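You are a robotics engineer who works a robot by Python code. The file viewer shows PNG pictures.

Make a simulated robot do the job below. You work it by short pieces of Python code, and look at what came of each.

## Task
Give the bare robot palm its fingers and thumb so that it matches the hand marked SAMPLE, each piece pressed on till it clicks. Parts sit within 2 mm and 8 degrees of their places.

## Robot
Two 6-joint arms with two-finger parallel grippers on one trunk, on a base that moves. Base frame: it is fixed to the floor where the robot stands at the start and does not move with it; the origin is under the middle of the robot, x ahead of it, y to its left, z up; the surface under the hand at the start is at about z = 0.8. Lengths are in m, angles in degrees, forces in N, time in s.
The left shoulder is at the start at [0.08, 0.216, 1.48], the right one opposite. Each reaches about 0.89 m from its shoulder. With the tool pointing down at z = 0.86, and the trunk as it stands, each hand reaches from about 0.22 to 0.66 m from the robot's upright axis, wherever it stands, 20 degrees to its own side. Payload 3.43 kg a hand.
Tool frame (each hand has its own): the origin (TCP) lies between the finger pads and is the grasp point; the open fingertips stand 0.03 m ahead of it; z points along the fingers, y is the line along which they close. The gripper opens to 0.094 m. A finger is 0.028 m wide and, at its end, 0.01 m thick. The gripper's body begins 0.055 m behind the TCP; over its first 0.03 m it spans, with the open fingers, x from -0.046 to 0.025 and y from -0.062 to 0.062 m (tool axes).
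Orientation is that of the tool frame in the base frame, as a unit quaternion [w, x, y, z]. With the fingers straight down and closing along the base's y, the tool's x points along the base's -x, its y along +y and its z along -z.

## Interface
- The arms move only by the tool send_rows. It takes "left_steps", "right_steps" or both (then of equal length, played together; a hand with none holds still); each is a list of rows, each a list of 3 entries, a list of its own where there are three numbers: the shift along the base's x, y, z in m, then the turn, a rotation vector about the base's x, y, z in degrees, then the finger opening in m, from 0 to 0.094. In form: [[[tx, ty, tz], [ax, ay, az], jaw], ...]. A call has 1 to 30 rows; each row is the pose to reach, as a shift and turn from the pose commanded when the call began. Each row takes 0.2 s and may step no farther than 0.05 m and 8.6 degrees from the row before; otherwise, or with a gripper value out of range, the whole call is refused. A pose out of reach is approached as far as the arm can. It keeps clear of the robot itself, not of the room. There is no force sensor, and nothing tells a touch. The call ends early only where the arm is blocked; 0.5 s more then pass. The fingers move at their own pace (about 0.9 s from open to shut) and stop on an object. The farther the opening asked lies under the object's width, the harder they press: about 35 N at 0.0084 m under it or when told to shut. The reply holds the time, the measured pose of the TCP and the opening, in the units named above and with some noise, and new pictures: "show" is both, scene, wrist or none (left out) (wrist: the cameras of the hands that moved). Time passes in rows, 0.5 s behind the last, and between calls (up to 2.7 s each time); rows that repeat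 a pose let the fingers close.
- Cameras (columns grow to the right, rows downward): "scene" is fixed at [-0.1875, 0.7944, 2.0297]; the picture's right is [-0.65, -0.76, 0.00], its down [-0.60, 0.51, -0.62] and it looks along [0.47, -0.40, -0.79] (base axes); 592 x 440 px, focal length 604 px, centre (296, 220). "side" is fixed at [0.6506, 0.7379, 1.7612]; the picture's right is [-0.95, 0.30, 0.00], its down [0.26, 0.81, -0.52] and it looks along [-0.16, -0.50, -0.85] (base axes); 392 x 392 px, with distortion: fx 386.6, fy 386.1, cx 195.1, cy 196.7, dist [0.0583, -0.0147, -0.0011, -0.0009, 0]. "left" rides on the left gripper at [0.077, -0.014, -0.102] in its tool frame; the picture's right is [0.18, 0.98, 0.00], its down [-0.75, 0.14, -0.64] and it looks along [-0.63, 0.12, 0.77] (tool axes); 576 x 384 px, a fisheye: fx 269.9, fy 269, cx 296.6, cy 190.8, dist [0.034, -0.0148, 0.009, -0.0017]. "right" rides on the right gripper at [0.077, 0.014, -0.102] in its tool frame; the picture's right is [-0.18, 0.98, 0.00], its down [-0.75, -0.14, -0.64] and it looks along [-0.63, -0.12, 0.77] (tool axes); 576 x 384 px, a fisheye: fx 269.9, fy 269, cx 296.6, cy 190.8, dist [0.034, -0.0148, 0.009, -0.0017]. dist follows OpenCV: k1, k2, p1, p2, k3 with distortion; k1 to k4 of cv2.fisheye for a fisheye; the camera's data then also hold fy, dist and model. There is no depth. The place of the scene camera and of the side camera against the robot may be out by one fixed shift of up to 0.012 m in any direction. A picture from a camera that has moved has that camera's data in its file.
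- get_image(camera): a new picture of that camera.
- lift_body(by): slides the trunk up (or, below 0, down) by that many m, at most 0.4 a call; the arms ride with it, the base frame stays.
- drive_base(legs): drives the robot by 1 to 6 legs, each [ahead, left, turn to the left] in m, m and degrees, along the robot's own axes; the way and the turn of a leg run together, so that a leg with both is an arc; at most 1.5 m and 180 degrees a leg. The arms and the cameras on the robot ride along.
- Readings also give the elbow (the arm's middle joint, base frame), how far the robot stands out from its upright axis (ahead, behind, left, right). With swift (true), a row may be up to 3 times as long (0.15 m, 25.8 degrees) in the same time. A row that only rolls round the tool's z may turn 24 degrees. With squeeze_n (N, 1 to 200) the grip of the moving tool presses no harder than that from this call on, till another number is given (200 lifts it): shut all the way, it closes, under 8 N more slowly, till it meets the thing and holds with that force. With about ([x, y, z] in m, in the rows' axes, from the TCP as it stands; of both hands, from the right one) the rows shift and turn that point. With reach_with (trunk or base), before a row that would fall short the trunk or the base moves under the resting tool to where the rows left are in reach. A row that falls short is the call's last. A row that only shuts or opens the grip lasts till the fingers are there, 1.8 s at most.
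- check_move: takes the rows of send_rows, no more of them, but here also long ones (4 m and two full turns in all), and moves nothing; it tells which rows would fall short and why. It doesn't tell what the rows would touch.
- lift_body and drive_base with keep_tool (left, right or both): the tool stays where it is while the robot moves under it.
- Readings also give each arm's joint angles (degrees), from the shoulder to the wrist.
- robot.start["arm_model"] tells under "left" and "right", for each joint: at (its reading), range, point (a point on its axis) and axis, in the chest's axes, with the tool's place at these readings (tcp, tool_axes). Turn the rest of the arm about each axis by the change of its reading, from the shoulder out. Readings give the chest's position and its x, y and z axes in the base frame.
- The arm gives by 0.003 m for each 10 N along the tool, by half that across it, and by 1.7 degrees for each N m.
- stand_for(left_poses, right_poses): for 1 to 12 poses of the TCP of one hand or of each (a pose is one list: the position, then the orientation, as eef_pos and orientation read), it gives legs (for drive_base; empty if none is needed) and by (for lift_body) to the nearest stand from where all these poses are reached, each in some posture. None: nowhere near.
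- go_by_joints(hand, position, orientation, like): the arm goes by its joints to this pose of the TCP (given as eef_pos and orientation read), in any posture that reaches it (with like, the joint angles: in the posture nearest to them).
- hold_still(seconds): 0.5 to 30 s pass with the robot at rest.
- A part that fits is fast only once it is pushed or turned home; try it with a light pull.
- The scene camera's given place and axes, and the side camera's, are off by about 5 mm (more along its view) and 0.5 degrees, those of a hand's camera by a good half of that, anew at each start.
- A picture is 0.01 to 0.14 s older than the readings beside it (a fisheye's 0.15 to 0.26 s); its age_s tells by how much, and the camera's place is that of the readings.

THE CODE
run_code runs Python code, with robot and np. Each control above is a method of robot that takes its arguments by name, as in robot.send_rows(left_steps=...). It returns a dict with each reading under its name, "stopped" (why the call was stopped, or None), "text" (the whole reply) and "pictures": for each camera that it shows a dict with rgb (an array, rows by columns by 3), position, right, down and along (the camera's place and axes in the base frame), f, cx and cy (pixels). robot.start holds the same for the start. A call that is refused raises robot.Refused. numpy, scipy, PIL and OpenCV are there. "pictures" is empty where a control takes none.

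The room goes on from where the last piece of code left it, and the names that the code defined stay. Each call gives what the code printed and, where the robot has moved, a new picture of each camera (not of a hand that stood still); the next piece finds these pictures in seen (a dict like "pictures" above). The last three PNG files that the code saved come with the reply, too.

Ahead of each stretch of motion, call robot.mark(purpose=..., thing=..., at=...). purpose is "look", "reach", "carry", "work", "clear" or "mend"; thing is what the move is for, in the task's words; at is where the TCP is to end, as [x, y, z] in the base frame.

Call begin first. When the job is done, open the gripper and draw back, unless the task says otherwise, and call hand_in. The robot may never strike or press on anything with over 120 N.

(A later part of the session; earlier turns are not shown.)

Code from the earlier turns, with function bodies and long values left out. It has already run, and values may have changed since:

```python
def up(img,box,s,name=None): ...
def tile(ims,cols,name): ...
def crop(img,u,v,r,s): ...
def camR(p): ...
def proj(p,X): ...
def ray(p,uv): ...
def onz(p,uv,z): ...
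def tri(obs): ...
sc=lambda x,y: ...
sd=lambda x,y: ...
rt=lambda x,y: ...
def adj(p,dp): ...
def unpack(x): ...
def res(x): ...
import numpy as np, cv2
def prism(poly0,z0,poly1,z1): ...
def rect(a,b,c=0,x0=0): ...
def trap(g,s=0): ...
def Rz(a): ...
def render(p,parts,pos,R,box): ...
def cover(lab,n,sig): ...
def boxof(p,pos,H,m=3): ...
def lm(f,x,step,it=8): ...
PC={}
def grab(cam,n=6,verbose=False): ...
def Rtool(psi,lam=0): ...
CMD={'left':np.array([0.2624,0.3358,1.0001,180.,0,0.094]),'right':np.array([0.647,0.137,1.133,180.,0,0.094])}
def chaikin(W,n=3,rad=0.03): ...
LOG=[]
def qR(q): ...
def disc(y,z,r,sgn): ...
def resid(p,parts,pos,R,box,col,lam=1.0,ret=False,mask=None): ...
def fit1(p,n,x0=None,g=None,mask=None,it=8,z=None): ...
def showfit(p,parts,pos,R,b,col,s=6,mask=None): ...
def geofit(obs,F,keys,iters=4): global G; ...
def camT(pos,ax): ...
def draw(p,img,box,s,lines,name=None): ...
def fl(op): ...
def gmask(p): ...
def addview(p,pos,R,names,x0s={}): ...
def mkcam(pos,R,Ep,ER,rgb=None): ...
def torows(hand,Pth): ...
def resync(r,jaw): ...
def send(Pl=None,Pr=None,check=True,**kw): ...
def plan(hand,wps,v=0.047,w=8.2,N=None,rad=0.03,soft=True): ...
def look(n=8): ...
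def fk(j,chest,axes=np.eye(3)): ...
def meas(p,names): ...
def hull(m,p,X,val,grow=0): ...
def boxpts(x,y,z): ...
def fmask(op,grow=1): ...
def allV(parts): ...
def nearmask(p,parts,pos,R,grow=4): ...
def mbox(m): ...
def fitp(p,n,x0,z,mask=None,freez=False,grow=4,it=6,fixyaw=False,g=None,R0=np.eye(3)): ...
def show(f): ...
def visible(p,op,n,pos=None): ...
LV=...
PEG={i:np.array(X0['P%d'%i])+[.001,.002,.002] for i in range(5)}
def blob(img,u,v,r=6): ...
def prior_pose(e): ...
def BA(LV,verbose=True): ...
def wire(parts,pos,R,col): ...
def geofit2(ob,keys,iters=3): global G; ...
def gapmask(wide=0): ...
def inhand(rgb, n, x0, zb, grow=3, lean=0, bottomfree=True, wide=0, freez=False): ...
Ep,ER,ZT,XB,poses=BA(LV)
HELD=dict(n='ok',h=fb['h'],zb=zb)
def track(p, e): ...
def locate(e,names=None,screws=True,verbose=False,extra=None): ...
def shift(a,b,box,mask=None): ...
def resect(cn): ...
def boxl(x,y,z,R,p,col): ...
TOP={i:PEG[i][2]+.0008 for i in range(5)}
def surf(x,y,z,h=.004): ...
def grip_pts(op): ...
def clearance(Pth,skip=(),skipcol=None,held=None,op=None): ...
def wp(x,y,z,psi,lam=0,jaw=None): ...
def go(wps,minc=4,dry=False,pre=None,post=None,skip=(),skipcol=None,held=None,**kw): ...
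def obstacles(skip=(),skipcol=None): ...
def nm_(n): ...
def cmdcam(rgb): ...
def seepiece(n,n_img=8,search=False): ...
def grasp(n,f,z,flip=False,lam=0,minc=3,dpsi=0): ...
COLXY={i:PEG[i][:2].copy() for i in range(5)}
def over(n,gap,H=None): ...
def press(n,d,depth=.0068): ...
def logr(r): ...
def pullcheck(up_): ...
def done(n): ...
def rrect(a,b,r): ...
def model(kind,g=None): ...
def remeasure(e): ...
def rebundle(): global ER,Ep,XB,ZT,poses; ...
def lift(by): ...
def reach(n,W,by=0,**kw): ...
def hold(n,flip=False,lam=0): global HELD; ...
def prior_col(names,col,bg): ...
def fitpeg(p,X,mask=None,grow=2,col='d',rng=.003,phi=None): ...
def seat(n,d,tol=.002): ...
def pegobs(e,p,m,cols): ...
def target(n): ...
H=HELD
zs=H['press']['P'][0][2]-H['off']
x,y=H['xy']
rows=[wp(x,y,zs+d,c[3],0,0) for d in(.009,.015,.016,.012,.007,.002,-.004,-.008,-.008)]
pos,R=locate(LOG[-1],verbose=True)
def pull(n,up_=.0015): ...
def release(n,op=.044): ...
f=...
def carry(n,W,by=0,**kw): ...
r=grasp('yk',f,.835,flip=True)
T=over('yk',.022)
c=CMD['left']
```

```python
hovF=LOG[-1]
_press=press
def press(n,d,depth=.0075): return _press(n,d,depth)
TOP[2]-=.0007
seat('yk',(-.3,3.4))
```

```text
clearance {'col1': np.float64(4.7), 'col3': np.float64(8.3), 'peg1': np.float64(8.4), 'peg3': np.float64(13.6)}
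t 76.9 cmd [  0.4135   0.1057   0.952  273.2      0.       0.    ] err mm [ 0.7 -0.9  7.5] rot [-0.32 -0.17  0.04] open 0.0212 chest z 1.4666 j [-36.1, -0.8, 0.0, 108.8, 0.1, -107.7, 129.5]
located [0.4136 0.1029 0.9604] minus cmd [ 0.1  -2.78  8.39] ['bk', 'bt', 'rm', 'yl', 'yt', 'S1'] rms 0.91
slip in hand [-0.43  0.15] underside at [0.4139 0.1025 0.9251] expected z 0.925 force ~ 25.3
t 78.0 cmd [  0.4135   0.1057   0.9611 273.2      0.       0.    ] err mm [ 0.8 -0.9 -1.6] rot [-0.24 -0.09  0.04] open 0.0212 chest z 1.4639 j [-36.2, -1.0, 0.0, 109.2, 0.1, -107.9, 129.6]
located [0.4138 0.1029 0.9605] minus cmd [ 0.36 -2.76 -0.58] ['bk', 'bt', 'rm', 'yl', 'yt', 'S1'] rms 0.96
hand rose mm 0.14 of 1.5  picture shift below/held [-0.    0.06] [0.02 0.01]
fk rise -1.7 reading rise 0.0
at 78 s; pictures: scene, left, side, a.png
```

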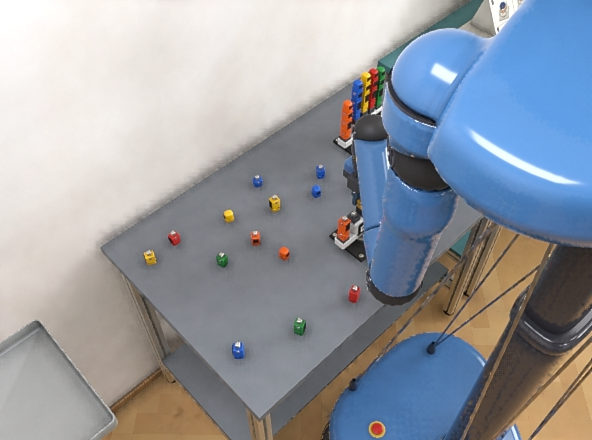

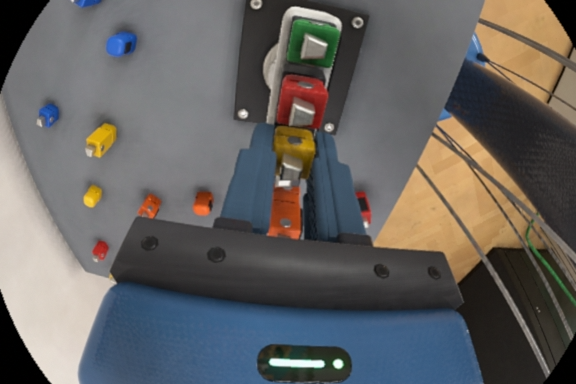

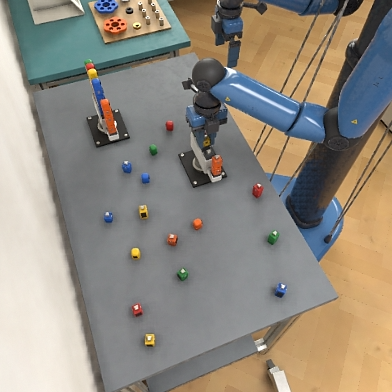

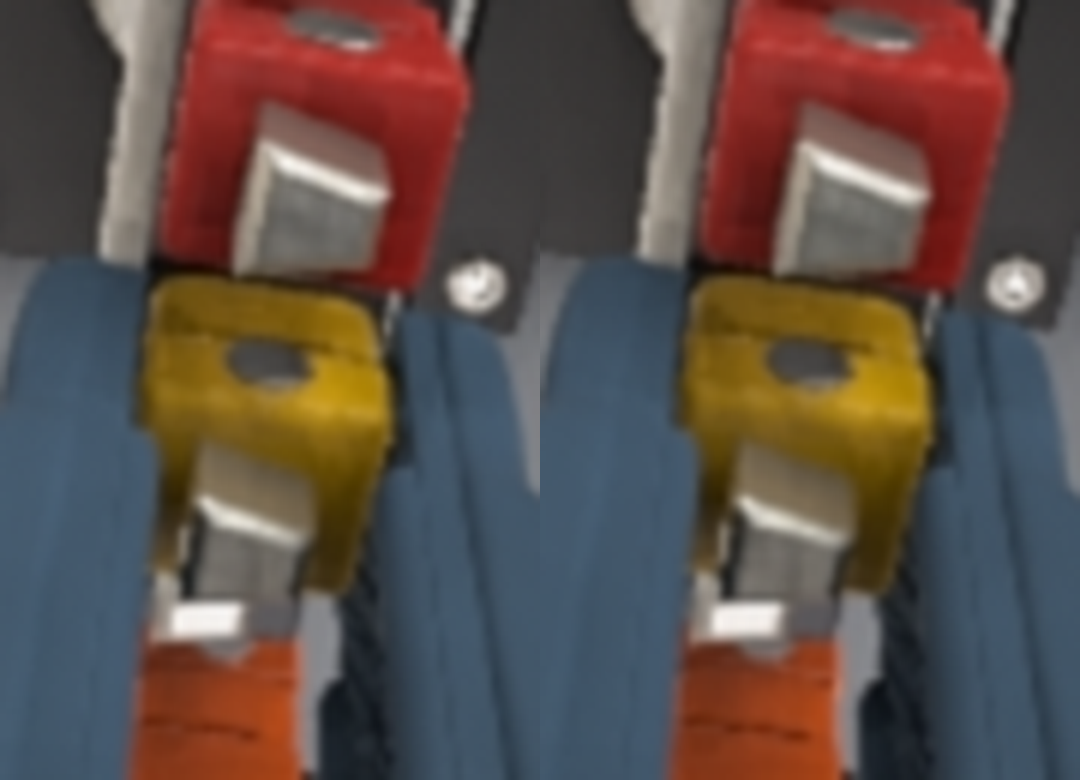

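```python
done('yk')
at_rest=[e for e in LOG if 'P' in e and (abs(e['cmd'][2]-.9791)<2e-4 or abs(e['cmd'][2]-.9584)<2e-4)]
for e in [hovF,LOG[-1]]+at_rest:
    p=mkcam(*e['P'],Ep,ER,e['img']['rgb'])
    uv=proj(p,XB['S2'])[0]
    if 8<uv[1]<110: e['ms']['S2']=blob(p['rgb'],*uv,6)
    if e in at_rest[:1] if False else any(e is a for a in at_rest):
        for i in(1,2): e['ms']['P%d'%i]=proj(p,fitpeg(p,PEG[i],gapmask())['top'])[0]
    LV.append(e)
oldPEG={i:PEG[i].copy() for i in PEG};oldZT=ZT
rebundle()
for e,(p_,R_) in zip(LV,poses):
    if 'cmd' in e: print(e['cmd'][:4],np.round((p_-e['cmd'][:3])*1000,1))
print({i:np.round((PEG[i]-oldPEG[i])*1000,2) for i in PEG},COLXY,TOP)
```

```text
column 2 top 0.9566 [('yk', True, array([0.4139, 0.1025]))]
rms 0.495043185856697 Ep [  79.1823  -11.6994 -102.128 ] [0.3834 0.2231 1.0442] rot [-0.3206 -0.3385  0.1475] [0.0439 0.0615 0.0813] table 0.7998435304721254 0.0011308060262972433 tips [0.0103 0.9018]
P0 [0.4035 0.1719 0.8872] [0.6287 0.6994 1.2753]
P1 [0.4118 0.1313 0.9275] [0.3339 0.3546 1.15  ]
P2 [0.4135 0.1025 0.9351] [0.3323 0.3684 1.1436]
P3 [0.4149 0.0737 0.9315] [0.3633 0.4084 1.1542]
P4 [0.4167 0.0443 0.9211] [0.3707 0.4068 1.1623]
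S0 [0.3659 0.1403 0.8097] [0.3429 0.3743 1.1916]
S1 [0.4557 0.1457 0.8097] [0.3273 0.3328 1.1965]
S2 [0.3725 0.0305 0.8099] [0.3709 0.4064 1.2316]
0 [-0.2  0.5  0.1] [0.1 0.6 0.3] [ 0.01 -0.01  0.01]
1 [-0.7 -1.6 -0.1] [ 0.1 -0.7  0.1] [-0.    0.04  0.  ]
2 [ 1.1 -0.4  0.6] [0.5 0.7 0.9] [0.16 0.02 0.02]
3 [-0.4 -0.1 -1.5] [ 0.   0.4 -0.5] [ 0.01  0.01 -0.04]
4 [-1.   0.7 -0.7] [-0.7  0.7 -0.7] [-0.04  0.02  0.04]
5 [-0.5 -0.  -0.5] [-0.1  0.1 -0.6] [-0.02 -0.01 -0.02]
6 [-0.2 -1.  -0.2] [ 0.3 -0.4 -0.5] [-0.02  0.03  0.03]
7 [-0.9 -0.7  1.4] [-0.3 -0.4  1.1] [ 0.03 -0.09  0.08]
8 [-0.5  1.  -0.6] [-0.4  0.5 -0.2] [-0.02  0.   -0.04]
9 [ 0.4 -0.8 -0.4] [ 0.  -1.5 -0.2] [-0.02  0.   -0.05]
10 [-0.4  0.4  0.3] [ 0.5 -0.1 -0. ] [-0.04  0.06  0.01]
11 [ 0.3 -0.9  1.1] [ 0.2 -0.5  0.8] [ 0.01 -0.03 -0.09]
12 [-1.  -0.5  0.9] [-0.6 -0.4  0.2] [ 0.02 -0.02  0.08]
13 [-0.5  1.3  0.6] [-0.2  0.7  0.1] [ 0.02 -0.02 -0.01]
14 [-0.2 -0.1  0.1] [ 0.3  0.1 -0.1] [ 0.03 -0.03 -0.03]
[  0.6285   0.3843   0.895  181.    ] [ 1.2 -0.3  0.3]
[  0.64    0.306   0.885 171.2  ] [ 0.3 -0.7  0.1]
[  0.64     0.2885   0.868  170.6   ] [-0.5 -2.6 -0.3]
[  0.6409   0.2895   0.835  170.    ] [-1.2 -2.7  0. ]
[ 0.404   0.169   0.9455 93.5   ] [-0.7  0.   0.7]
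[  0.436  -0.028   0.895 117.   ] [-1.1 -0.4  0.1]
[  0.4355  -0.028    0.849  113.676 ] [-0.6  0.1 -0.9]
[ 0.4026  0.1702  0.9775 93.2   ] [ 0.9 -0.8 -0.6]
[ 0.4175  0.0441  0.9766 93.2   ] [ 1.2 -1.4  0. ]
[  0.4138   0.1023   0.9926 273.2   ] [-0.5 -1.9  0.4]
[  0.4135   0.1057   0.9611 273.2   ] [-0.2 -1.4 -0.7]
[ 0.415   0.0738  0.9791 93.2   ] [-0.2 -0.8 -1. ]
[ 0.4154  0.0744  0.9584 93.2   ] [-0.2 -1.3 -2. ]
{0: array([-0.55,  0.27,  0.48]), 1: array([-0.52,  0.22,  0.39]), 2: array([-0.47,  0.39,  0.29]), 3: array([-0.47,  0.3 ,  0.38]), 4: array([-0.74,  0.92,  0.59])} {0: array([0.404 , 0.1709]), 1: array([0.4123, 0.1311]), 2: array([0.4139, 0.1021]), 3: array([0.4154, 0.0734]), 4: array([0.4174, 0.0434])} {0: np.float64(0.949232542615148), 1: np.float64(0.9275254838585688), 2: np.float64(0.9566448279042327), 3: np.float64(0.9521583530557802), 4: np.float64(0.9421925992468753)}
at 78 s; pictures: none, as the robot has not moved
```

```python
for i in range(5):COLXY[i]=PEG[i][:2].copy()
COLXY[0][1]=.1714;COLXY[3][1]=.0735
TOP[1]=PEG[1][2]-.0002
for i in(0,2,3,4):TOP[i]+=.0003
release('yk');CMD['left'][:3]+=[-.0003,-.0011,-.0002];c=CMD['left']
f=reach('bk',[wp(c[0],c[1],.995,273.2),wp(c[0]+.055,c[1]+.008,.996,265),wp(*PC['bk'][:2],1.015,163)],by=-.13,rad=.012)
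```

```text
t 78.9 cmd [  0.4135   0.1057   0.9591 273.2      0.       0.044 ] err mm [0.6 0.3 0.7] rot [-0.24 -0.09  0.04] open 0.0441 chest z 1.4639 j [-36.1, -1.0, 0.0, 108.9, 0.1, -107.7, 129.5]
rows 18 clearance {'peg2': np.float64(3.9), 'col2': np.float64(6.1), 'col3': np.float64(11.7), 'peg3': np.float64(15.1)}
Traceback (most recent call last):
  File "code58", line 7, in <module>
    f=reach('bk',[wp(c[0],c[1],.995,273.2),wp(c[0]+.055,c[1]+.008,.996,265),wp(*PC['bk'][:2],1.015,163)],by=-.13,rad=.012)
  File "code43", line 15, in reach
    r=go(W,skip=[n],**kw)
  File "code34", line 43, in go
    if cl and min(cl.values())<minc: raise RuntimeError('too close')
                                     ^^^^^^^^^^^^^^^^^^^^^^^^^^^^^^^
RuntimeError: too close
at 79 s; pictures: scene, left, side
```

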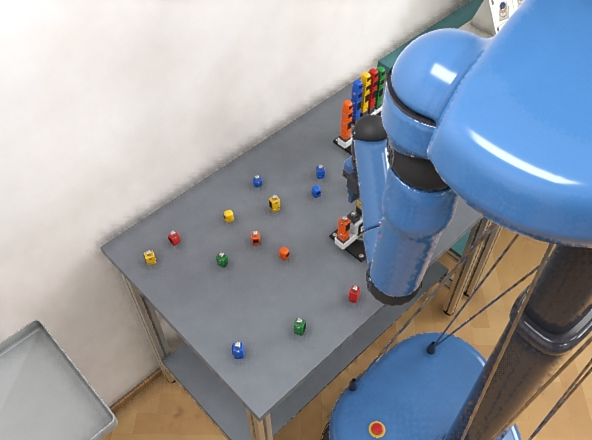

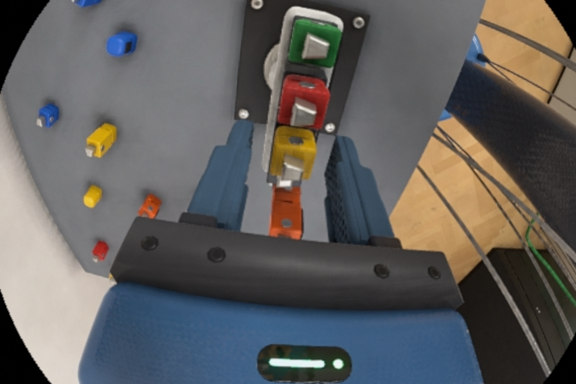

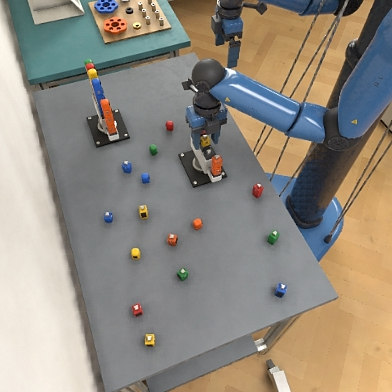

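```python
_clearance=clearance
def lagged(Pth,tau=.15):
    W=np.vstack([CMD['left'],Pth]);t=np.arange(0,len(W)*.2+.4,.01);Aim=np.stack([np.interp(t,np.arange(len(W))*.2,W[:,k]) for k in range(6)],1)
    y=Aim[0].copy();out=[]
    for a in Aim: y=y+(a-y)*.01/tau;out.append(y.copy())
    return np.array(out)[7::8]
def clearance(Pth,skip=(),skipcol=None,held=None,op=None):
    O=obstacles(skip,skipcol);out={};W=np.vstack([CMD['left'],Pth])
    Q=[a+(b-a)*t for a,b in zip(W[:-1],W[1:]) for t in(.33,.67,1)]+list(lagged(Pth));cache={}
    for q in Q:
        o=round(op or max(q[5],.0225),3)
        if o not in cache:cache[o]=grip_pts(o)
        R=Rtool(q[3],q[4]);X=cache[o]@R.T+q[:3]
        if held is not None: X=np.vstack([X,surf((-.010,.010),(-.011,.011),(0,.03))@Rz(np.radians(q[3])).T+q[:3]+R@held['h']])
        for k,(c,ph,hs) in O.items():
            if np.linalg.norm((c-q[:3])[:2])>.22:continue
            d=np.abs((X-c)@Rz(np.radians(ph)))-hs;dd=(np.linalg.norm(np.maximum(d,0),axis=1)+np.minimum(d.max(1),0)).min()
            out[k]=min(out.get(k,1),dd)
    return {k:round(float(v)*1000,1) for k,v in sorted(out.items(),key=lambda t:t[1])[:4]}
def reach(n,W,by=0,**kw):
    robot.mark(purpose='reach',thing=nm_(n),at=[float(W[-1][0]),float(W[-1][1]),float(W[-1][2]+by)])
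    r=go(W,skip=[n],**kw)
    if r['stopped']:return None
    if by:lift(by)
    return seepiece(n)
c=CMD['left']
f=reach('bk',[wp(c[0]-.001,c[1]+.022,.995,273.2),wp(c[0]+.06,c[1]+.035,.997,262),wp(*PC['bk'][:2],1.015,163)],by=-.13,rad=.012)
```

```text
rows 18 clearance {'peg2': 5.3, 'col2': 5.5, 'col3': 12.2, 'col1': 16.0}
t 82.8 cmd [  0.7219   0.1828   1.015  163.       0.       0.044 ] err mm [-0.   1.  -1.4] rot [-0.29  0.39  0.2 ] open 0.0441 chest z 1.4639 j [-12.0, 44.9, 0.0, 49.3, 0.3, -94.3, -4.9]
t 84.9 lift -0.13 err [ 2.5 -0.3  0.5] chest 1.3345 [-0.666, 0.174]
bk seen at [  0.7212   0.1834 252.8516] map [  0.7219   0.1828 253.0405] rms 8.4
at 85 s; pictures: scene, right, left, side, a.png
```

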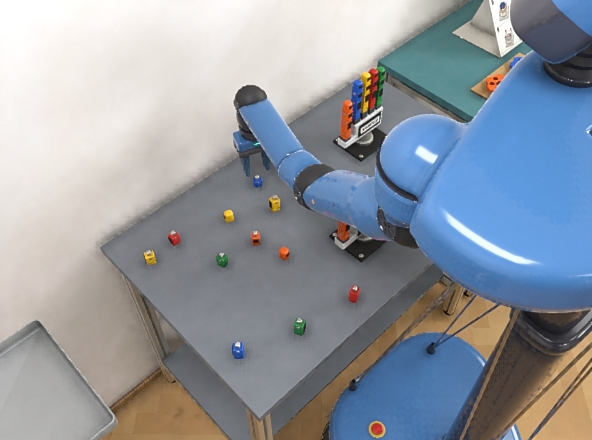

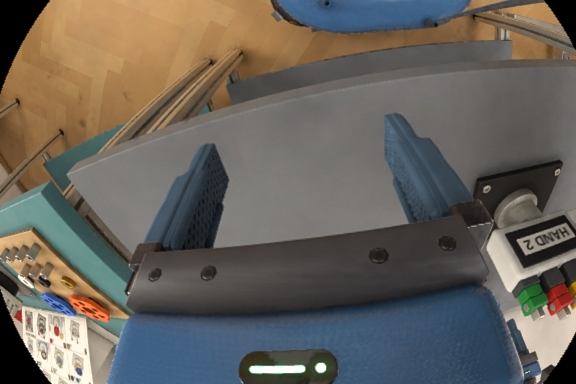

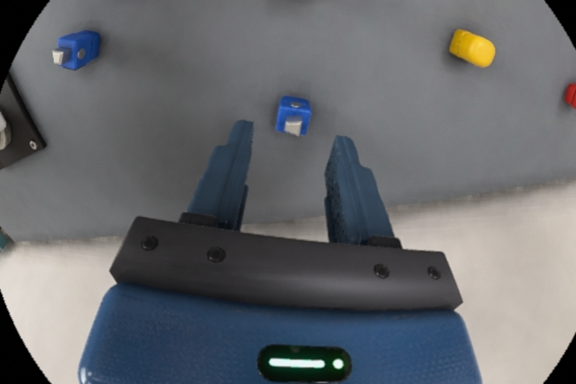

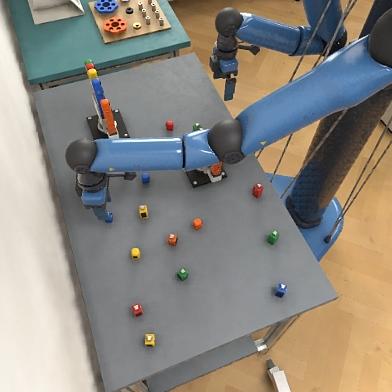

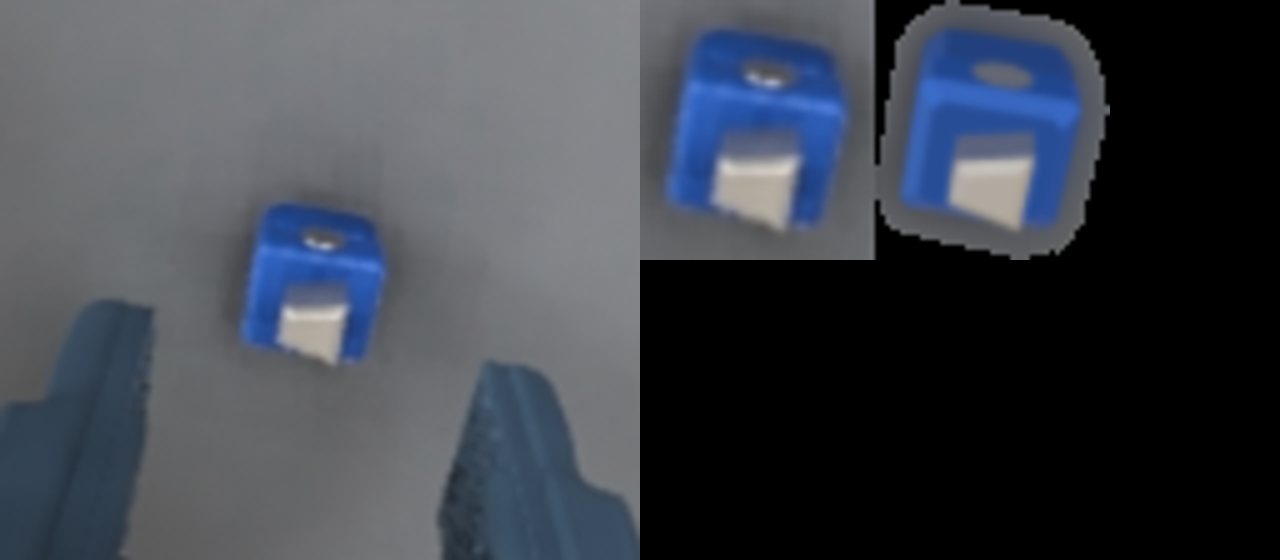

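```python
r=grasp('bk',f,.835);assert not r['stopped'];hold('bk')
T=over('bk',.023);c=CMD['left']
out=carry('bk',[wp(.52,.145,.995,105),wp(.445,.133,.995,93.2),T],by=.155,rad=.04)
```

```text
rows 5 clearance {'yl': 71.2, 'yt': 83.1, 'bt': 105.2, 'bm': 118.0}
t 87.1 cmd [  0.7212   0.1834   0.835  162.8516   0.       0.    ] err mm [ 0.7 -0.3  0.5] rot [-0.19  0.26 -0.1 ] open 0.0213 chest z 1.3345 j [-12.1, 46.7, 0.0, 36.9, 0.2, -83.7, -5.2]
located [0.7216 0.182  0.8346] minus cmd [ 0.39 -1.36 -0.36] ['yt'] rms 0.47
zb cmd/located 0.0348 0.0348 in hand [  0.3764  -0.0981 -34.7674] free z [  0.3764  -0.0981 -34.7674] inner [  0.3764  -0.0981 -34.7674] rms 11.3 opening 0.0213
t 89.6 lift 0.155 err [ 0.3 -0.9 -1.8] chest 1.4899 [-0.821, 0.019]
rows 14 clearance {'col2': 9.5, 'peg2': 9.7, 'peg0': 21.8, 'col0': 22.8}
t 92.6 cmd [ 0.4118  0.1317  0.9851 93.2     0.      0.    ] err mm [-1.1 -1.5 -0.6] rot [-0.08  0.08 -0.12] open 0.0213 chest z 1.49 j [-32.9, -3.4, 0.0, 111.8, 0.0, -108.3, -54.0]
slip in hand mm [-0.14  0.22]
located [0.412  0.13   0.9852] minus cmd [ 0.2  -1.65  0.07] ['bm', 'bt', 'yl', 'S0', 'S1'] rms 0.38
needed shift mm {'peg': array([-0.01,  1.64]), 'map': array([-0.21,  1.7 ])}
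by neighbours {0: array([0.01, 1.58])}
at 93 s; pictures: scene, right, left, side, a.png, b.png
```

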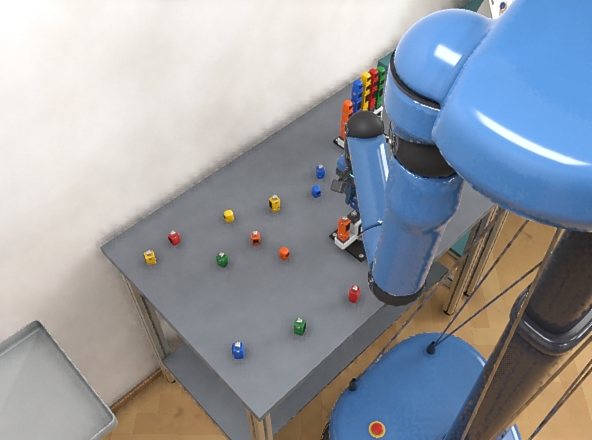

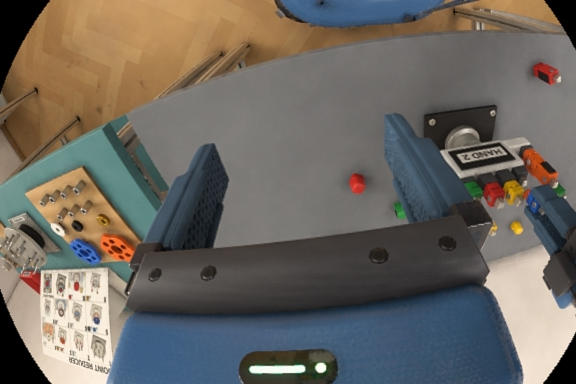

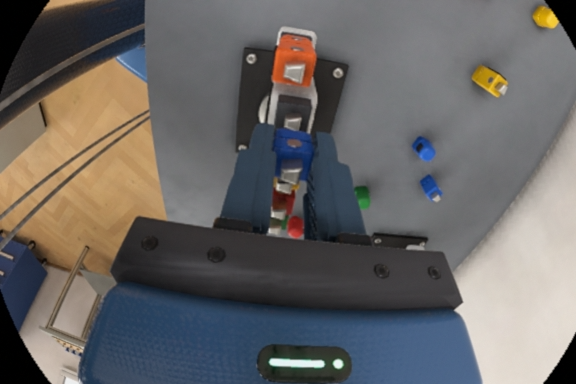

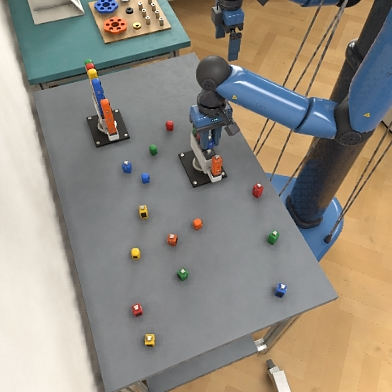

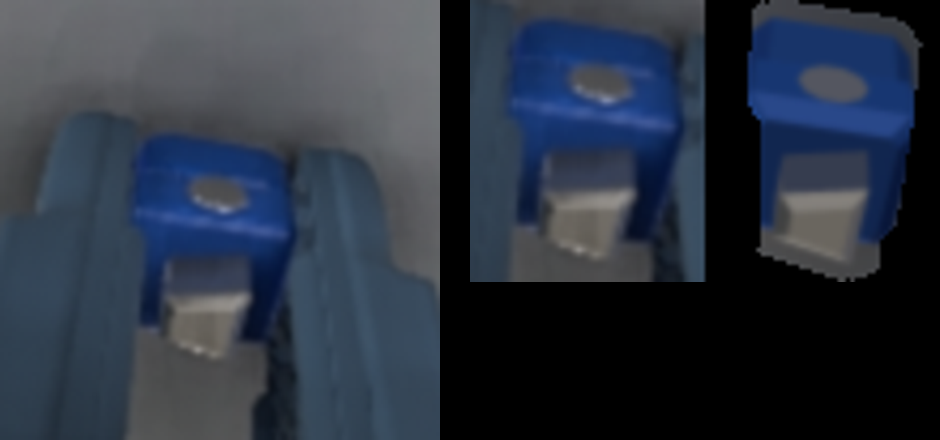

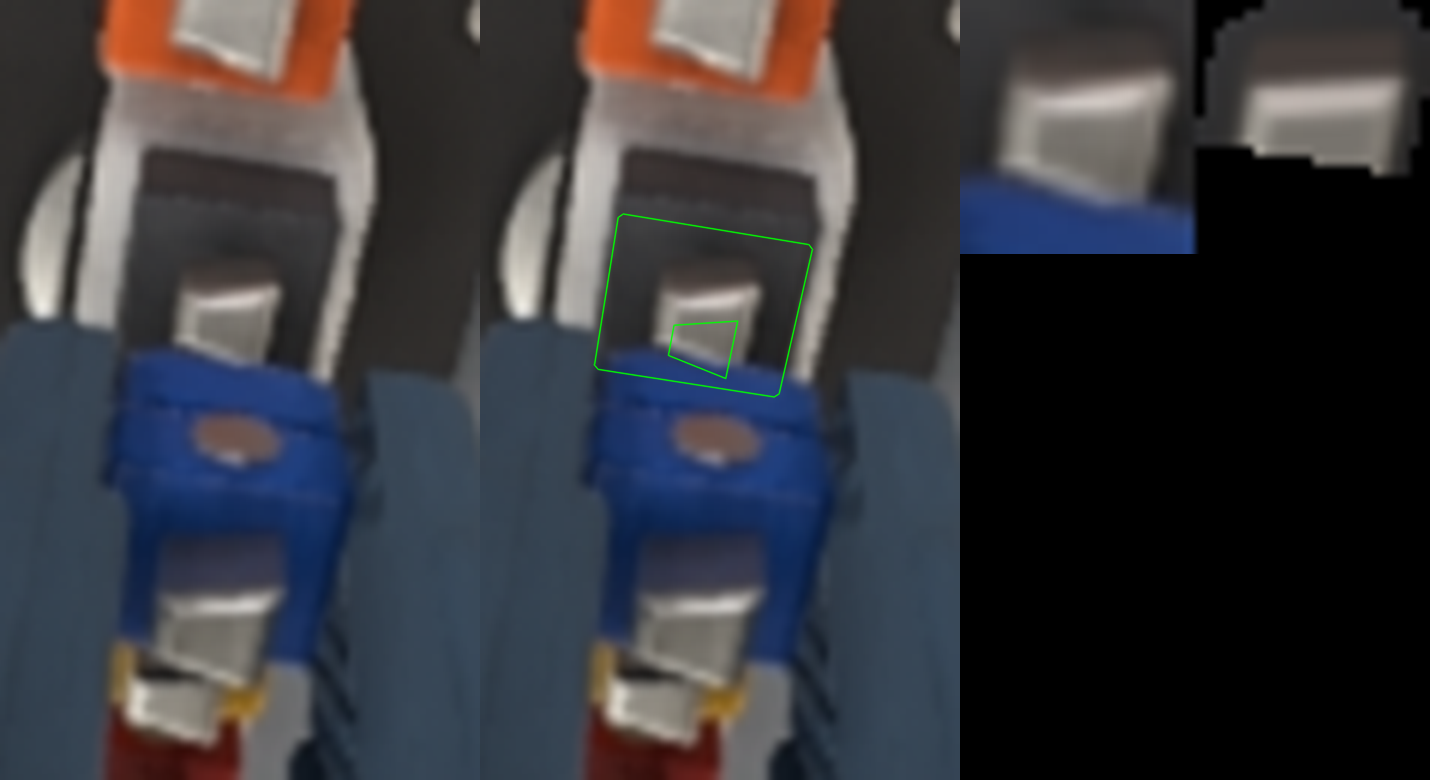

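```python
seat('bk',(-.05,1.6))
```

```text
clearance {'col2': 6.4, 'palm': 8.9, 'peg2': 11.6, 'col0': 15.0}
t 94.2 cmd [ 0.4118  0.1333  0.9449 93.2     0.      0.    ] err mm [0.7 0.  8.1] rot [0.   0.   0.04] open 0.0213 chest z 1.4895 j [-32.4, -4.0, 0.0, 106.4, 0.0, -102.5, -54.4]
located [0.4115 0.1323 0.9531] minus cmd [-0.32 -0.99  8.14] ['bm', 'bt', 'yl', 'S0', 'S1'] rms 0.21
slip in hand [-0.11  0.16] underside at [0.4114 0.1319 0.9183] expected z 0.9177 force ~ 26.9
t 95.2 cmd [ 0.4118  0.1333  0.9545 93.2     0.      0.    ] err mm [ 0.8  0.  -1.5] rot [ 0.24  0.25 -0.12] open 0.0213 chest z 1.4901 j [-32.5, -4.2, 0.0, 106.8, 0.0, -102.8, -54.2]
located [0.4119 0.132  0.9534] minus cmd [ 0.06 -1.28 -1.11] ['bm', 'bt', 'yl', 'S0', 'S1'] rms 0.42
hand rose mm 0.32 of 1.5  picture shift below/held [0.01 0.  ] [ 0.02 -0.  ]
fk rise 1.7 reading rise 0.0
at 95 s; pictures: scene, left, side, a.png
```

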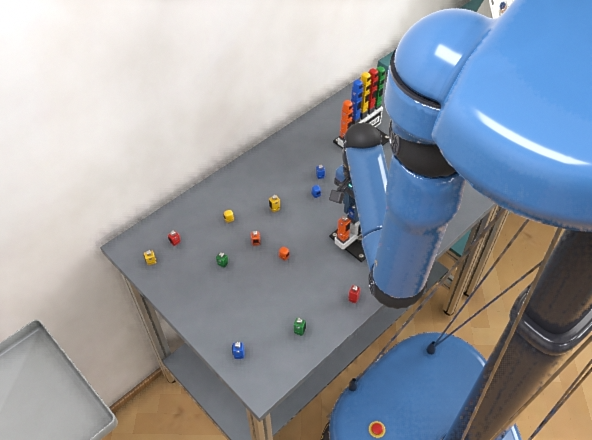

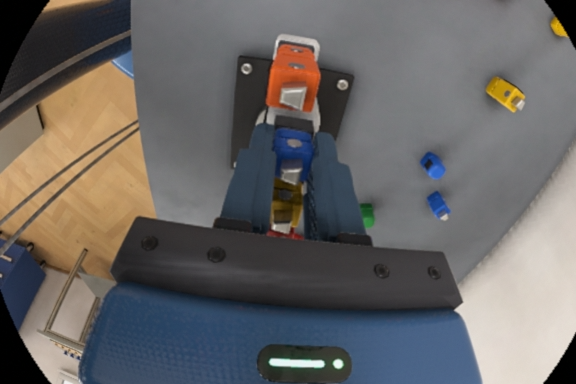

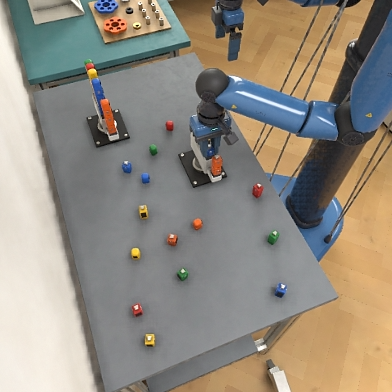

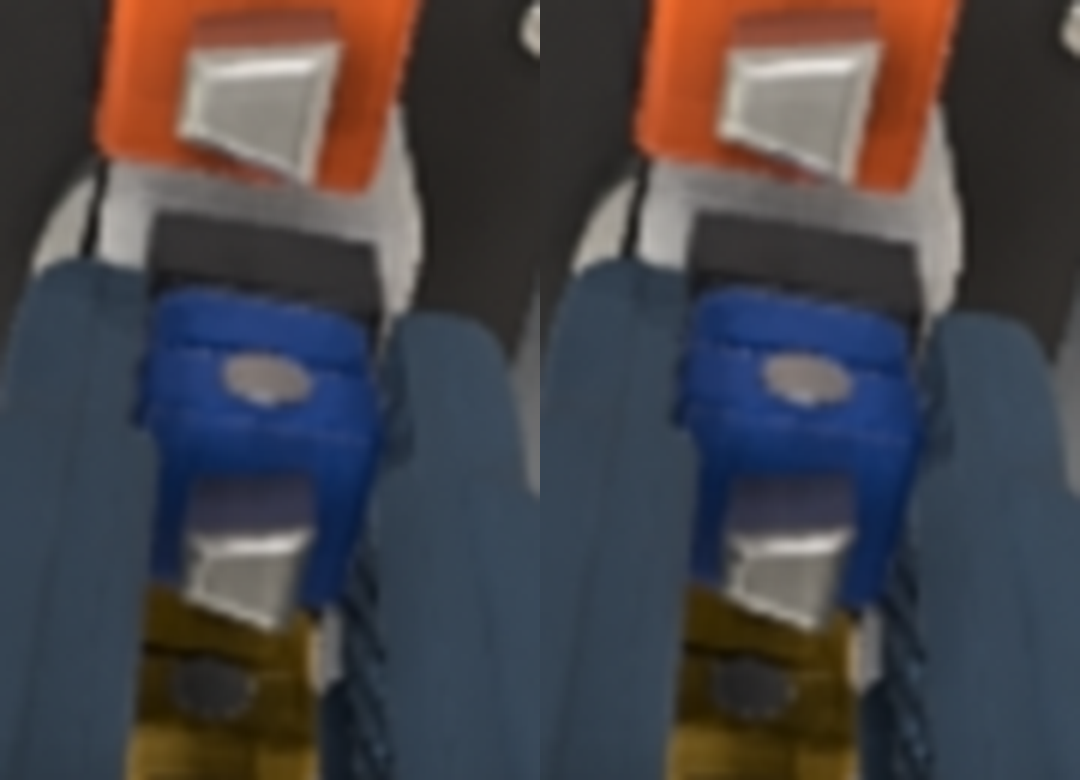

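```python
done('bk');release('bk');CMD['left'][1]-=.001;c=CMD['left']
f=reach('gl',[wp(c[0]-.001,c[1]+.008,.994,93.2),wp(c[0]-.012,c[1]+.07,.994,96),wp(.325,.36,.93,116),wp(*PC['gl'][:2],.893,119)],rad=.015)
```

```text
column 1 top 0.9499 [('bk', False, array([0.4114, 0.1319]))]
t 96.1 cmd [ 0.4118  0.1333  0.9525 93.2     0.      0.044 ] err mm [ 2.3  0.  -1.5] rot [0.24 0.25 0.04] open 0.0442 chest z 1.4902 j [-32.4, -4.1, 0.0, 106.4, 0.0, -102.6, -54.3]
rows 10 clearance {'col1': 9.0, 'col0': 10.4, 'col2': 11.3, 'peg0': 14.5}
Traceback (most recent call last):
  File "code62", line 3, in <module>
    f=reach('gl',[wp(c[0]-.001,c[1]+.008,.994,93.2),wp(c[0]-.012,c[1]+.07,.994,96),wp(.325,.36,.93,116),wp(*PC['gl'][:2],.893,119)],rad=.015)
  File "code59", line 23, in reach
    r=go(W,skip=[n],**kw)
  File "code34", line 44, in go
    return send(Pth)
  File "code17", line 22, in send
    if 'would fall short' in c['text']: raise RuntimeError('CHECK: '+c['text'])
                                        ^^^^^^^^^^^^^^^^^^^^^^^^^^^^^^^^^^^^^^^
RuntimeError: CHECK: left hand would fall short: row 9, 10 (row 9: the arm would meet the robot's body; short by 0.013 m and 1.0 degrees; no clear posture reaches the last pose from here; it does with the base 0.071 m ahead and 0.071 to the left; it does with the tool turned by [-7.0, 13.0, 0.0] degrees about the base axes; with reach_with the robot looks for a place from which the rows are in reach)
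at 96 s; pictures: scene, left, side
```

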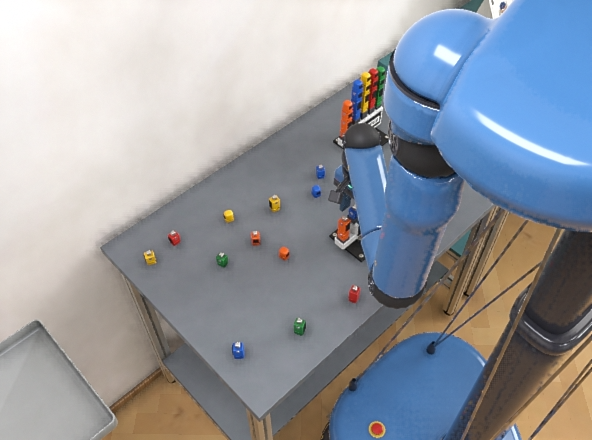

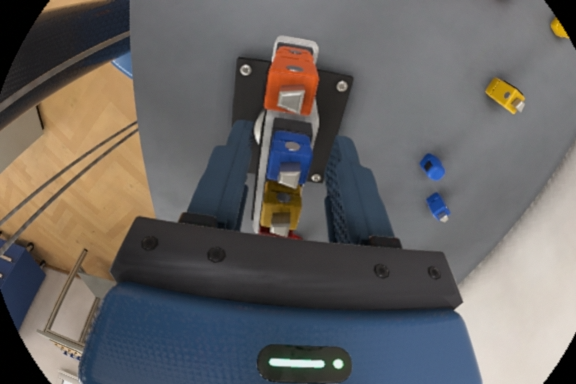

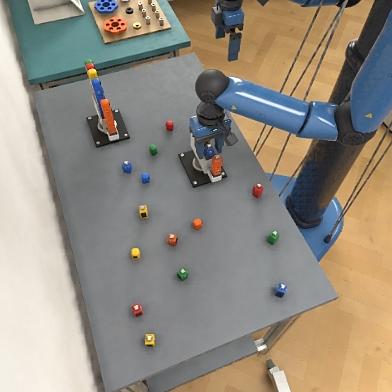

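```python
def probe(*Q):
    c=CMD['left'];Pth=[c]
    for q in Q:
        q=np.array(q,float);k=int(abs(q[3]-Pth[-1][3])//100)+1;a=Pth[-1]
        Pth+=[a+(q-a)*(j+1)/k for j in range(k)]
    t=robot.check_move(left_steps=torows('left',Pth[1:]))['text'];return t.replace('left hand would fall short: ','')[:330]
for lam in(0,-5,-9,-13):
    for z in(.89,.86,.84):
        d=.02*np.sin(np.radians(lam));x,y=PC['gl'][:2]+d*np.array([np.cos(np.radians(119)),np.sin(np.radians(119))])
        print('gl',lam,z,probe(wp(.45,.33,z,119,lam),wp(x,y,z,119,lam)))
for n,psi in(('bl',143),('rl',203)):
    for z in(.89,.84): print(n,z,probe(wp(.5,.3,z,psi),wp(*PC[n][:2],z,psi)))
```

```text
gl 0 0.89 row 2 (row 2: the arm would meet the robot's body; short by 0.007 m and 0.0 degrees; no clear posture reaches the last pose from here; it does with the base 0.071 m ahead and 0.071 to the left; it does with the tool turned by [-7.0, 13.0, 0.0] degrees about the base axes; with reach_with the robot looks for a place from which th
gl 0 0.86 row 2 (row 2: the arm would meet the robot's body; short by 0.004 m and 0.0 degrees; no clear posture reaches the last pose from here; it does with the base 0.071 m ahead and 0.071 to the left; it does with the tool turned by [-7.0, 13.0, 0.0] degrees about the base axes; with reach_with the robot looks for a place from which th
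gl 0 0.84 every row is in reach
gl -5 0.89 every row is in reach
gl -5 0.86 every row is in reach
gl -5 0.84 every row is in reach
gl -9 0.89 every row is in reach
gl -9 0.86 every row is in reach
gl -9 0.84 every row is in reach
gl -13 0.89 every row is in reach
gl -13 0.86 every row is in reach
gl -13 0.84 every row is in reach
bl 0.89 every row is in reach
bl 0.84 every row is in reach
rl 0.89 every row is in reach
rl 0.84 every row is in reach
at 96 s; pictures: scene, side
```

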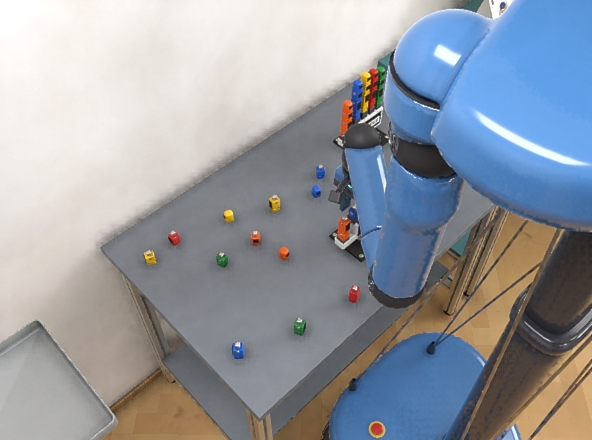

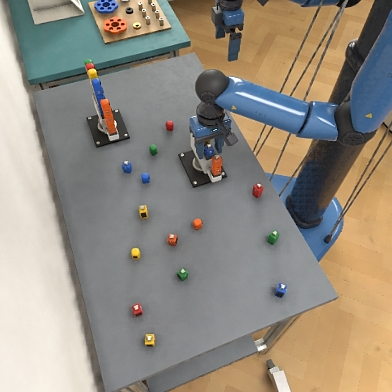

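```python
print(probe(wp(.345,.1,.985,93.2,-6),wp(.37,.045,.995,93.2,-6),wp(.4167,.042,1.002,93.2,-6)))
c=CMD['left'];d=.02*np.sin(np.radians(-6));x,y=PC['gl'][:2]+d*np.array([np.cos(np.radians(119)),np.sin(np.radians(119))])
f=reach('gl',[wp(c[0]-.001,c[1]+.008,.994,93.2),wp(c[0]-.012,c[1]+.07,.994,96),wp(.335,.35,.925,116,-6),wp(x,y,.89,119,-6)],rad=.015)
```

```text
every row is in reach
rows 10 clearance {'col1': 9.0, 'col0': 10.5, 'col2': 11.3, 'peg0': 14.4}
t 98.5 cmd [  0.314    0.3826   0.89   119.      -6.       0.044 ] err mm [-0.1  0.3  0.1] rot [-0.05  0.29 -0.28] open 0.0442 chest z 1.4899 j [16.4, -24.7, 0.0, 112.1, -5.8, -88.9, -77.4]
gl seen at [  0.3122   0.3832 209.49  ] map [  0.3129   0.3845 208.1725] rms 6.3
at 99 s; pictures: scene, left, side, a.png
```

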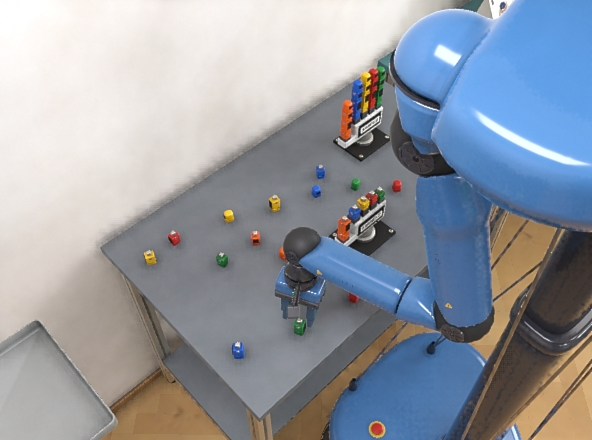

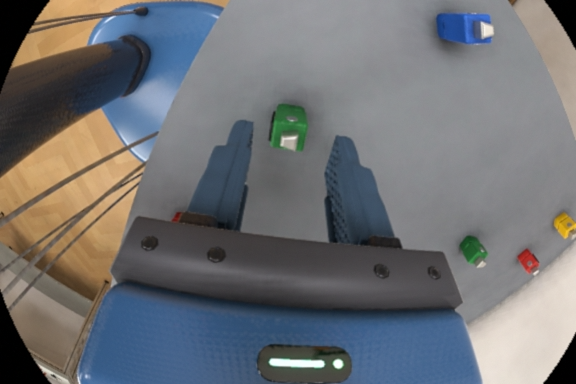

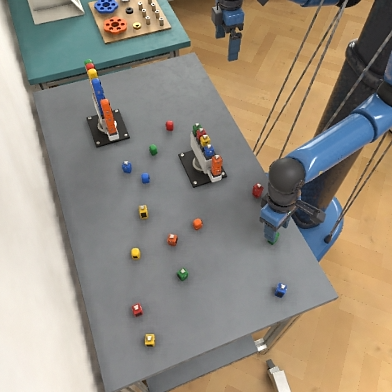

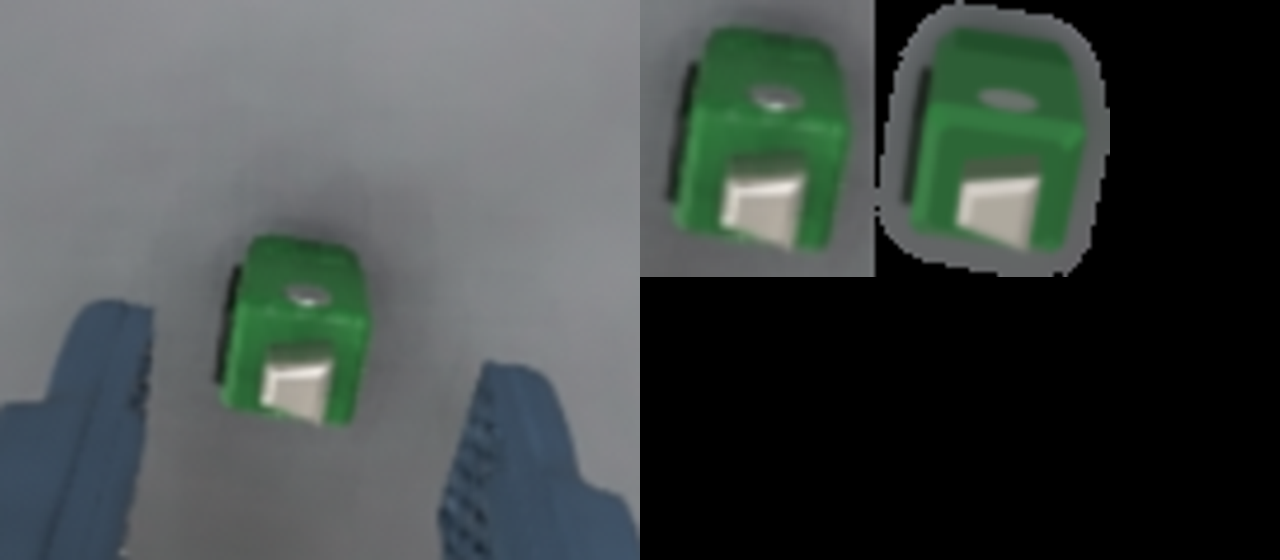

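```python
p=cmdcam(LOG[-1]['img']['rgb']);q=fitp(p,'bl',PC['bl'],ZT,fmask(.044));print(q['x'],PC['bl']);PC['bl'][2]=q['x'][2]
_grasp=grasp
def grasp(n,f,z,**kw):
    f=dict(f);x=f['x'].copy()
    if n[1]!='k': x[:2]+=.0007*np.array([np.cos(np.radians(x[2])),np.sin(np.radians(x[2]))])
    f['x']=x;return _grasp(n,f,z,**kw)
r=grasp('gl',f,.84,lam=-6);assert not r['stopped'];hold('gl',lam=-6)
T=over('gl',.020);c=CMD['left']
out=carry('gl',[wp(c[0]+.004,c[1]-.008,.90,118,-6),wp(.345,.20,.97,100,-6),wp(.355,.05,.992,93.2,-6),T],rad=.04)
```

```text
[ 0.3545  0.5232 52.5466] [ 0.3547  0.5221 53.1045]
rows 5 clearance {'rl': 74.2, 'bl': 94.5, 'ot': 137.6}
t 100.6 cmd [  0.3126   0.381    0.84   119.49    -6.       0.    ] err mm [0.2 0.8 0. ] rot [-0.05  0.01 -0.12] open 0.0253 chest z 1.4899 j [16.1, -23.2, 0.0, 101.8, -5.9, -80.2, -75.6]
located [0.3128 0.3815 0.839 ] minus cmd [ 0.2   0.49 -1.01] ['rm', 'gm'] rms 0.5
zb cmd/located 0.0398 0.0391 in hand [ -1.7164   0.4241 -39.5735] free z [ -2.0826   0.3348 -38.9172] inner [ -1.6938   0.413  -39.5735] rms 9.9 opening 0.0253
Traceback (most recent call last):
  File "code65", line 8, in <module>
    r=grasp('gl',f,.84,lam=-6);assert not r['stopped'];hold('gl',lam=-6)
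                                                       ~~~~^^^^^^^^^^^^^
  File "code44", line 13, in hold
    assert .0195<e['op']<.0245 and np.abs(f['pos'][:2]-x0[:2]).max()<.004,'grip not as expected'
           ^^^^^^^^^^^^^^^^^^^^^^^^^^^^^^^^^^^^^^^^^^^^^^^^^^^^^^^^^^^^^^
AssertionError: grip not as expected
at 101 s; pictures: scene, left, side, a.png
```

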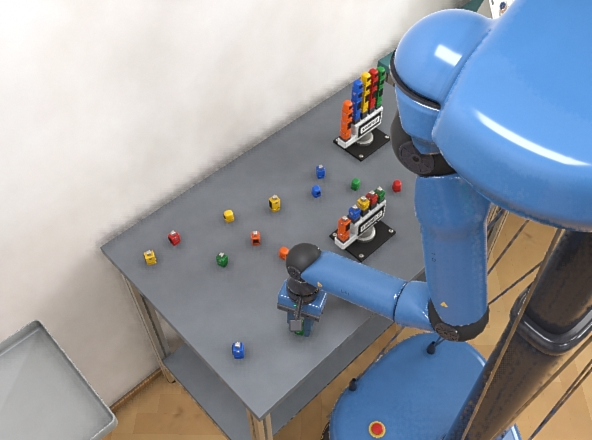

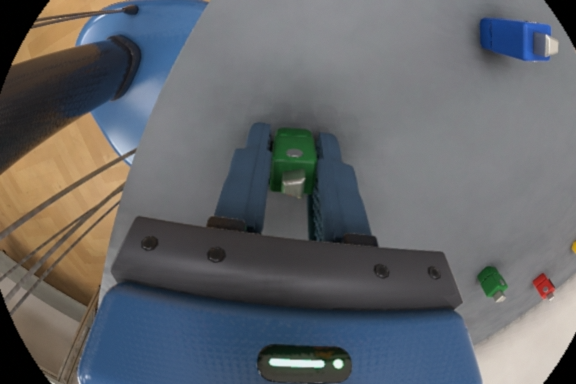

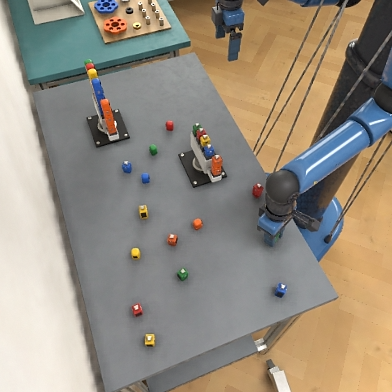

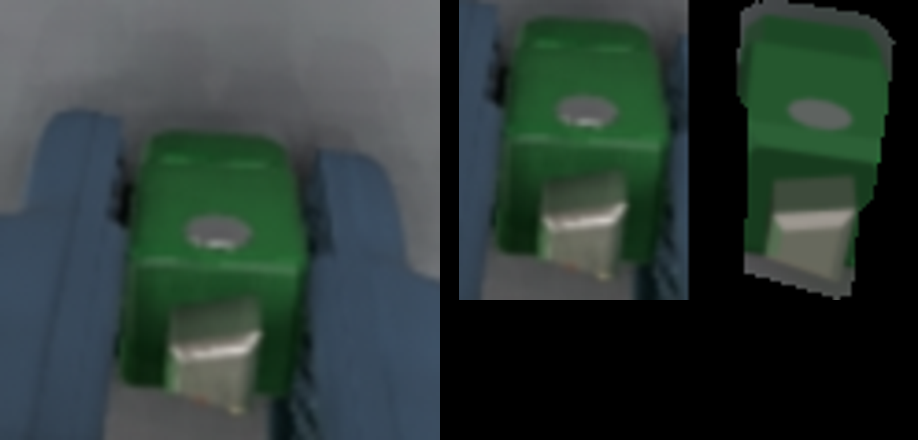

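```python
rgb=grab('left',10)['rgb'];p=cmdcam(rgb);c=CMD['left']
q=fitp(p,'gl',np.r_[f['x'][:2],f['x'][2]+8],ZT,gapmask(3),grow=3);print(q['x'],q['rms'],f['x'],c)
tile([up(rgb,(250,105,340,210),6),show(q)],2,'a.png')
```

```text
[  0.3128   0.3828 214.3538] 9.660284602339622 [  0.3122   0.3832 209.49  ] [  0.3126   0.381    0.84   119.49    -6.       0.    ]
at 101 s; pictures: a.png
```

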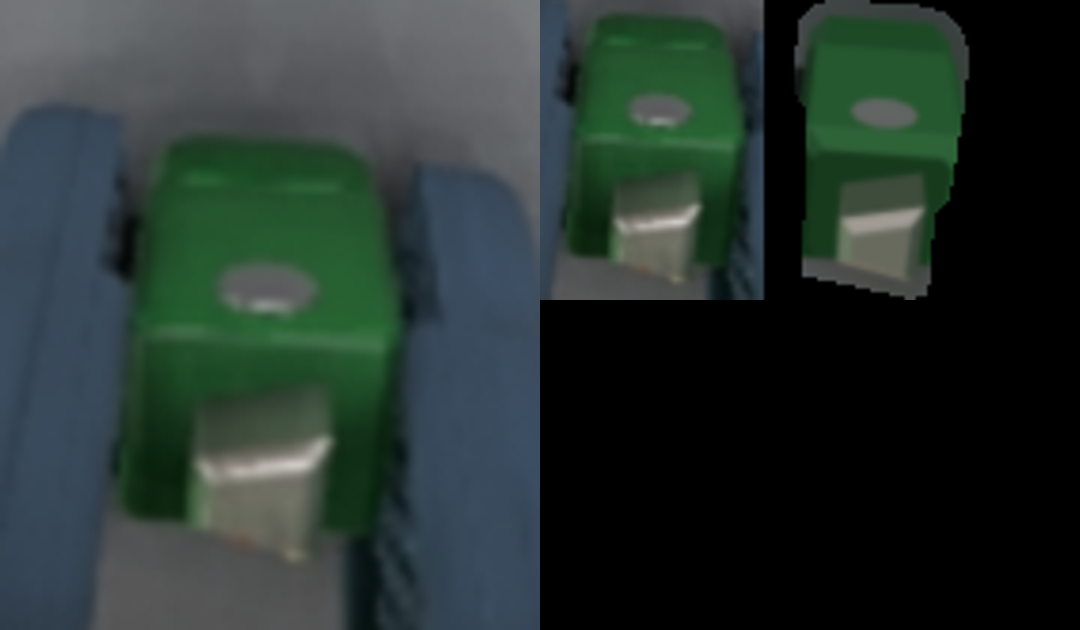

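```python
def regrip(n,q,flip=False):
    c=CMD['left'];psi=q['x'][2]+(90 if flip else -90);psi+=360*np.round((c[3]-psi)/360);u=lambda a:np.array([np.cos(np.radians(a)),np.sin(np.radians(a))])
    xy=q['x'][:2]+.02*np.sin(np.radians(c[4]))*u(psi)+(.0007*u(q['x'][2]) if n[1]!='k' else 0)
    robot.mark(purpose='mend',thing=nm_(n),at=[float(xy[0]),float(xy[1]),float(c[2])])
    r=send(np.array([wp(*c[:5],.033),wp(*xy,c[2],psi,c[4],.033),wp(*xy,c[2],psi,c[4],0),wp(*xy,c[2],psi,c[4],0)]));look(10);return r
r=regrip('gl',q);hold('gl',lam=-6)
```

```text
t 102.8 cmd [  0.3134   0.3806   0.84   124.3538  -6.       0.    ] err mm [ 0.6  0.6 -1.3] rot [-0.11  0.15 -0.09] open 0.0255 chest z 1.4899 j [15.9, -22.8, 0.0, 101.7, -5.8, -81.0, -70.6]
located [0.3131 0.3802 0.8391] minus cmd [-0.32 -0.45 -0.9 ] ['bl', 'rm'] rms 0.37
zb cmd/located 0.0398 0.0393 in hand [ -2.0763   0.2984 -39.6066] free z [ -2.0763   0.2984 -39.6066] inner [ -2.0763   0.2984 -39.6066] rms 9.8 opening 0.0255
Traceback (most recent call last):
  File "code67", line 7, in <module>
    r=regrip('gl',q);hold('gl',lam=-6)
                     ~~~~^^^^^^^^^^^^^
  File "code44", line 13, in hold
    assert .0195<e['op']<.0245 and np.abs(f['pos'][:2]-x0[:2]).max()<.004,'grip not as expected'
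           ^^^^^^^^^^^^^^^^^^^^^^^^^^^^^^^^^^^^^^^^^^^^^^^^^^^^^^^^^^^^^^
AssertionError: grip not as expected
at 103 s; pictures: scene, left, side, a.png
```

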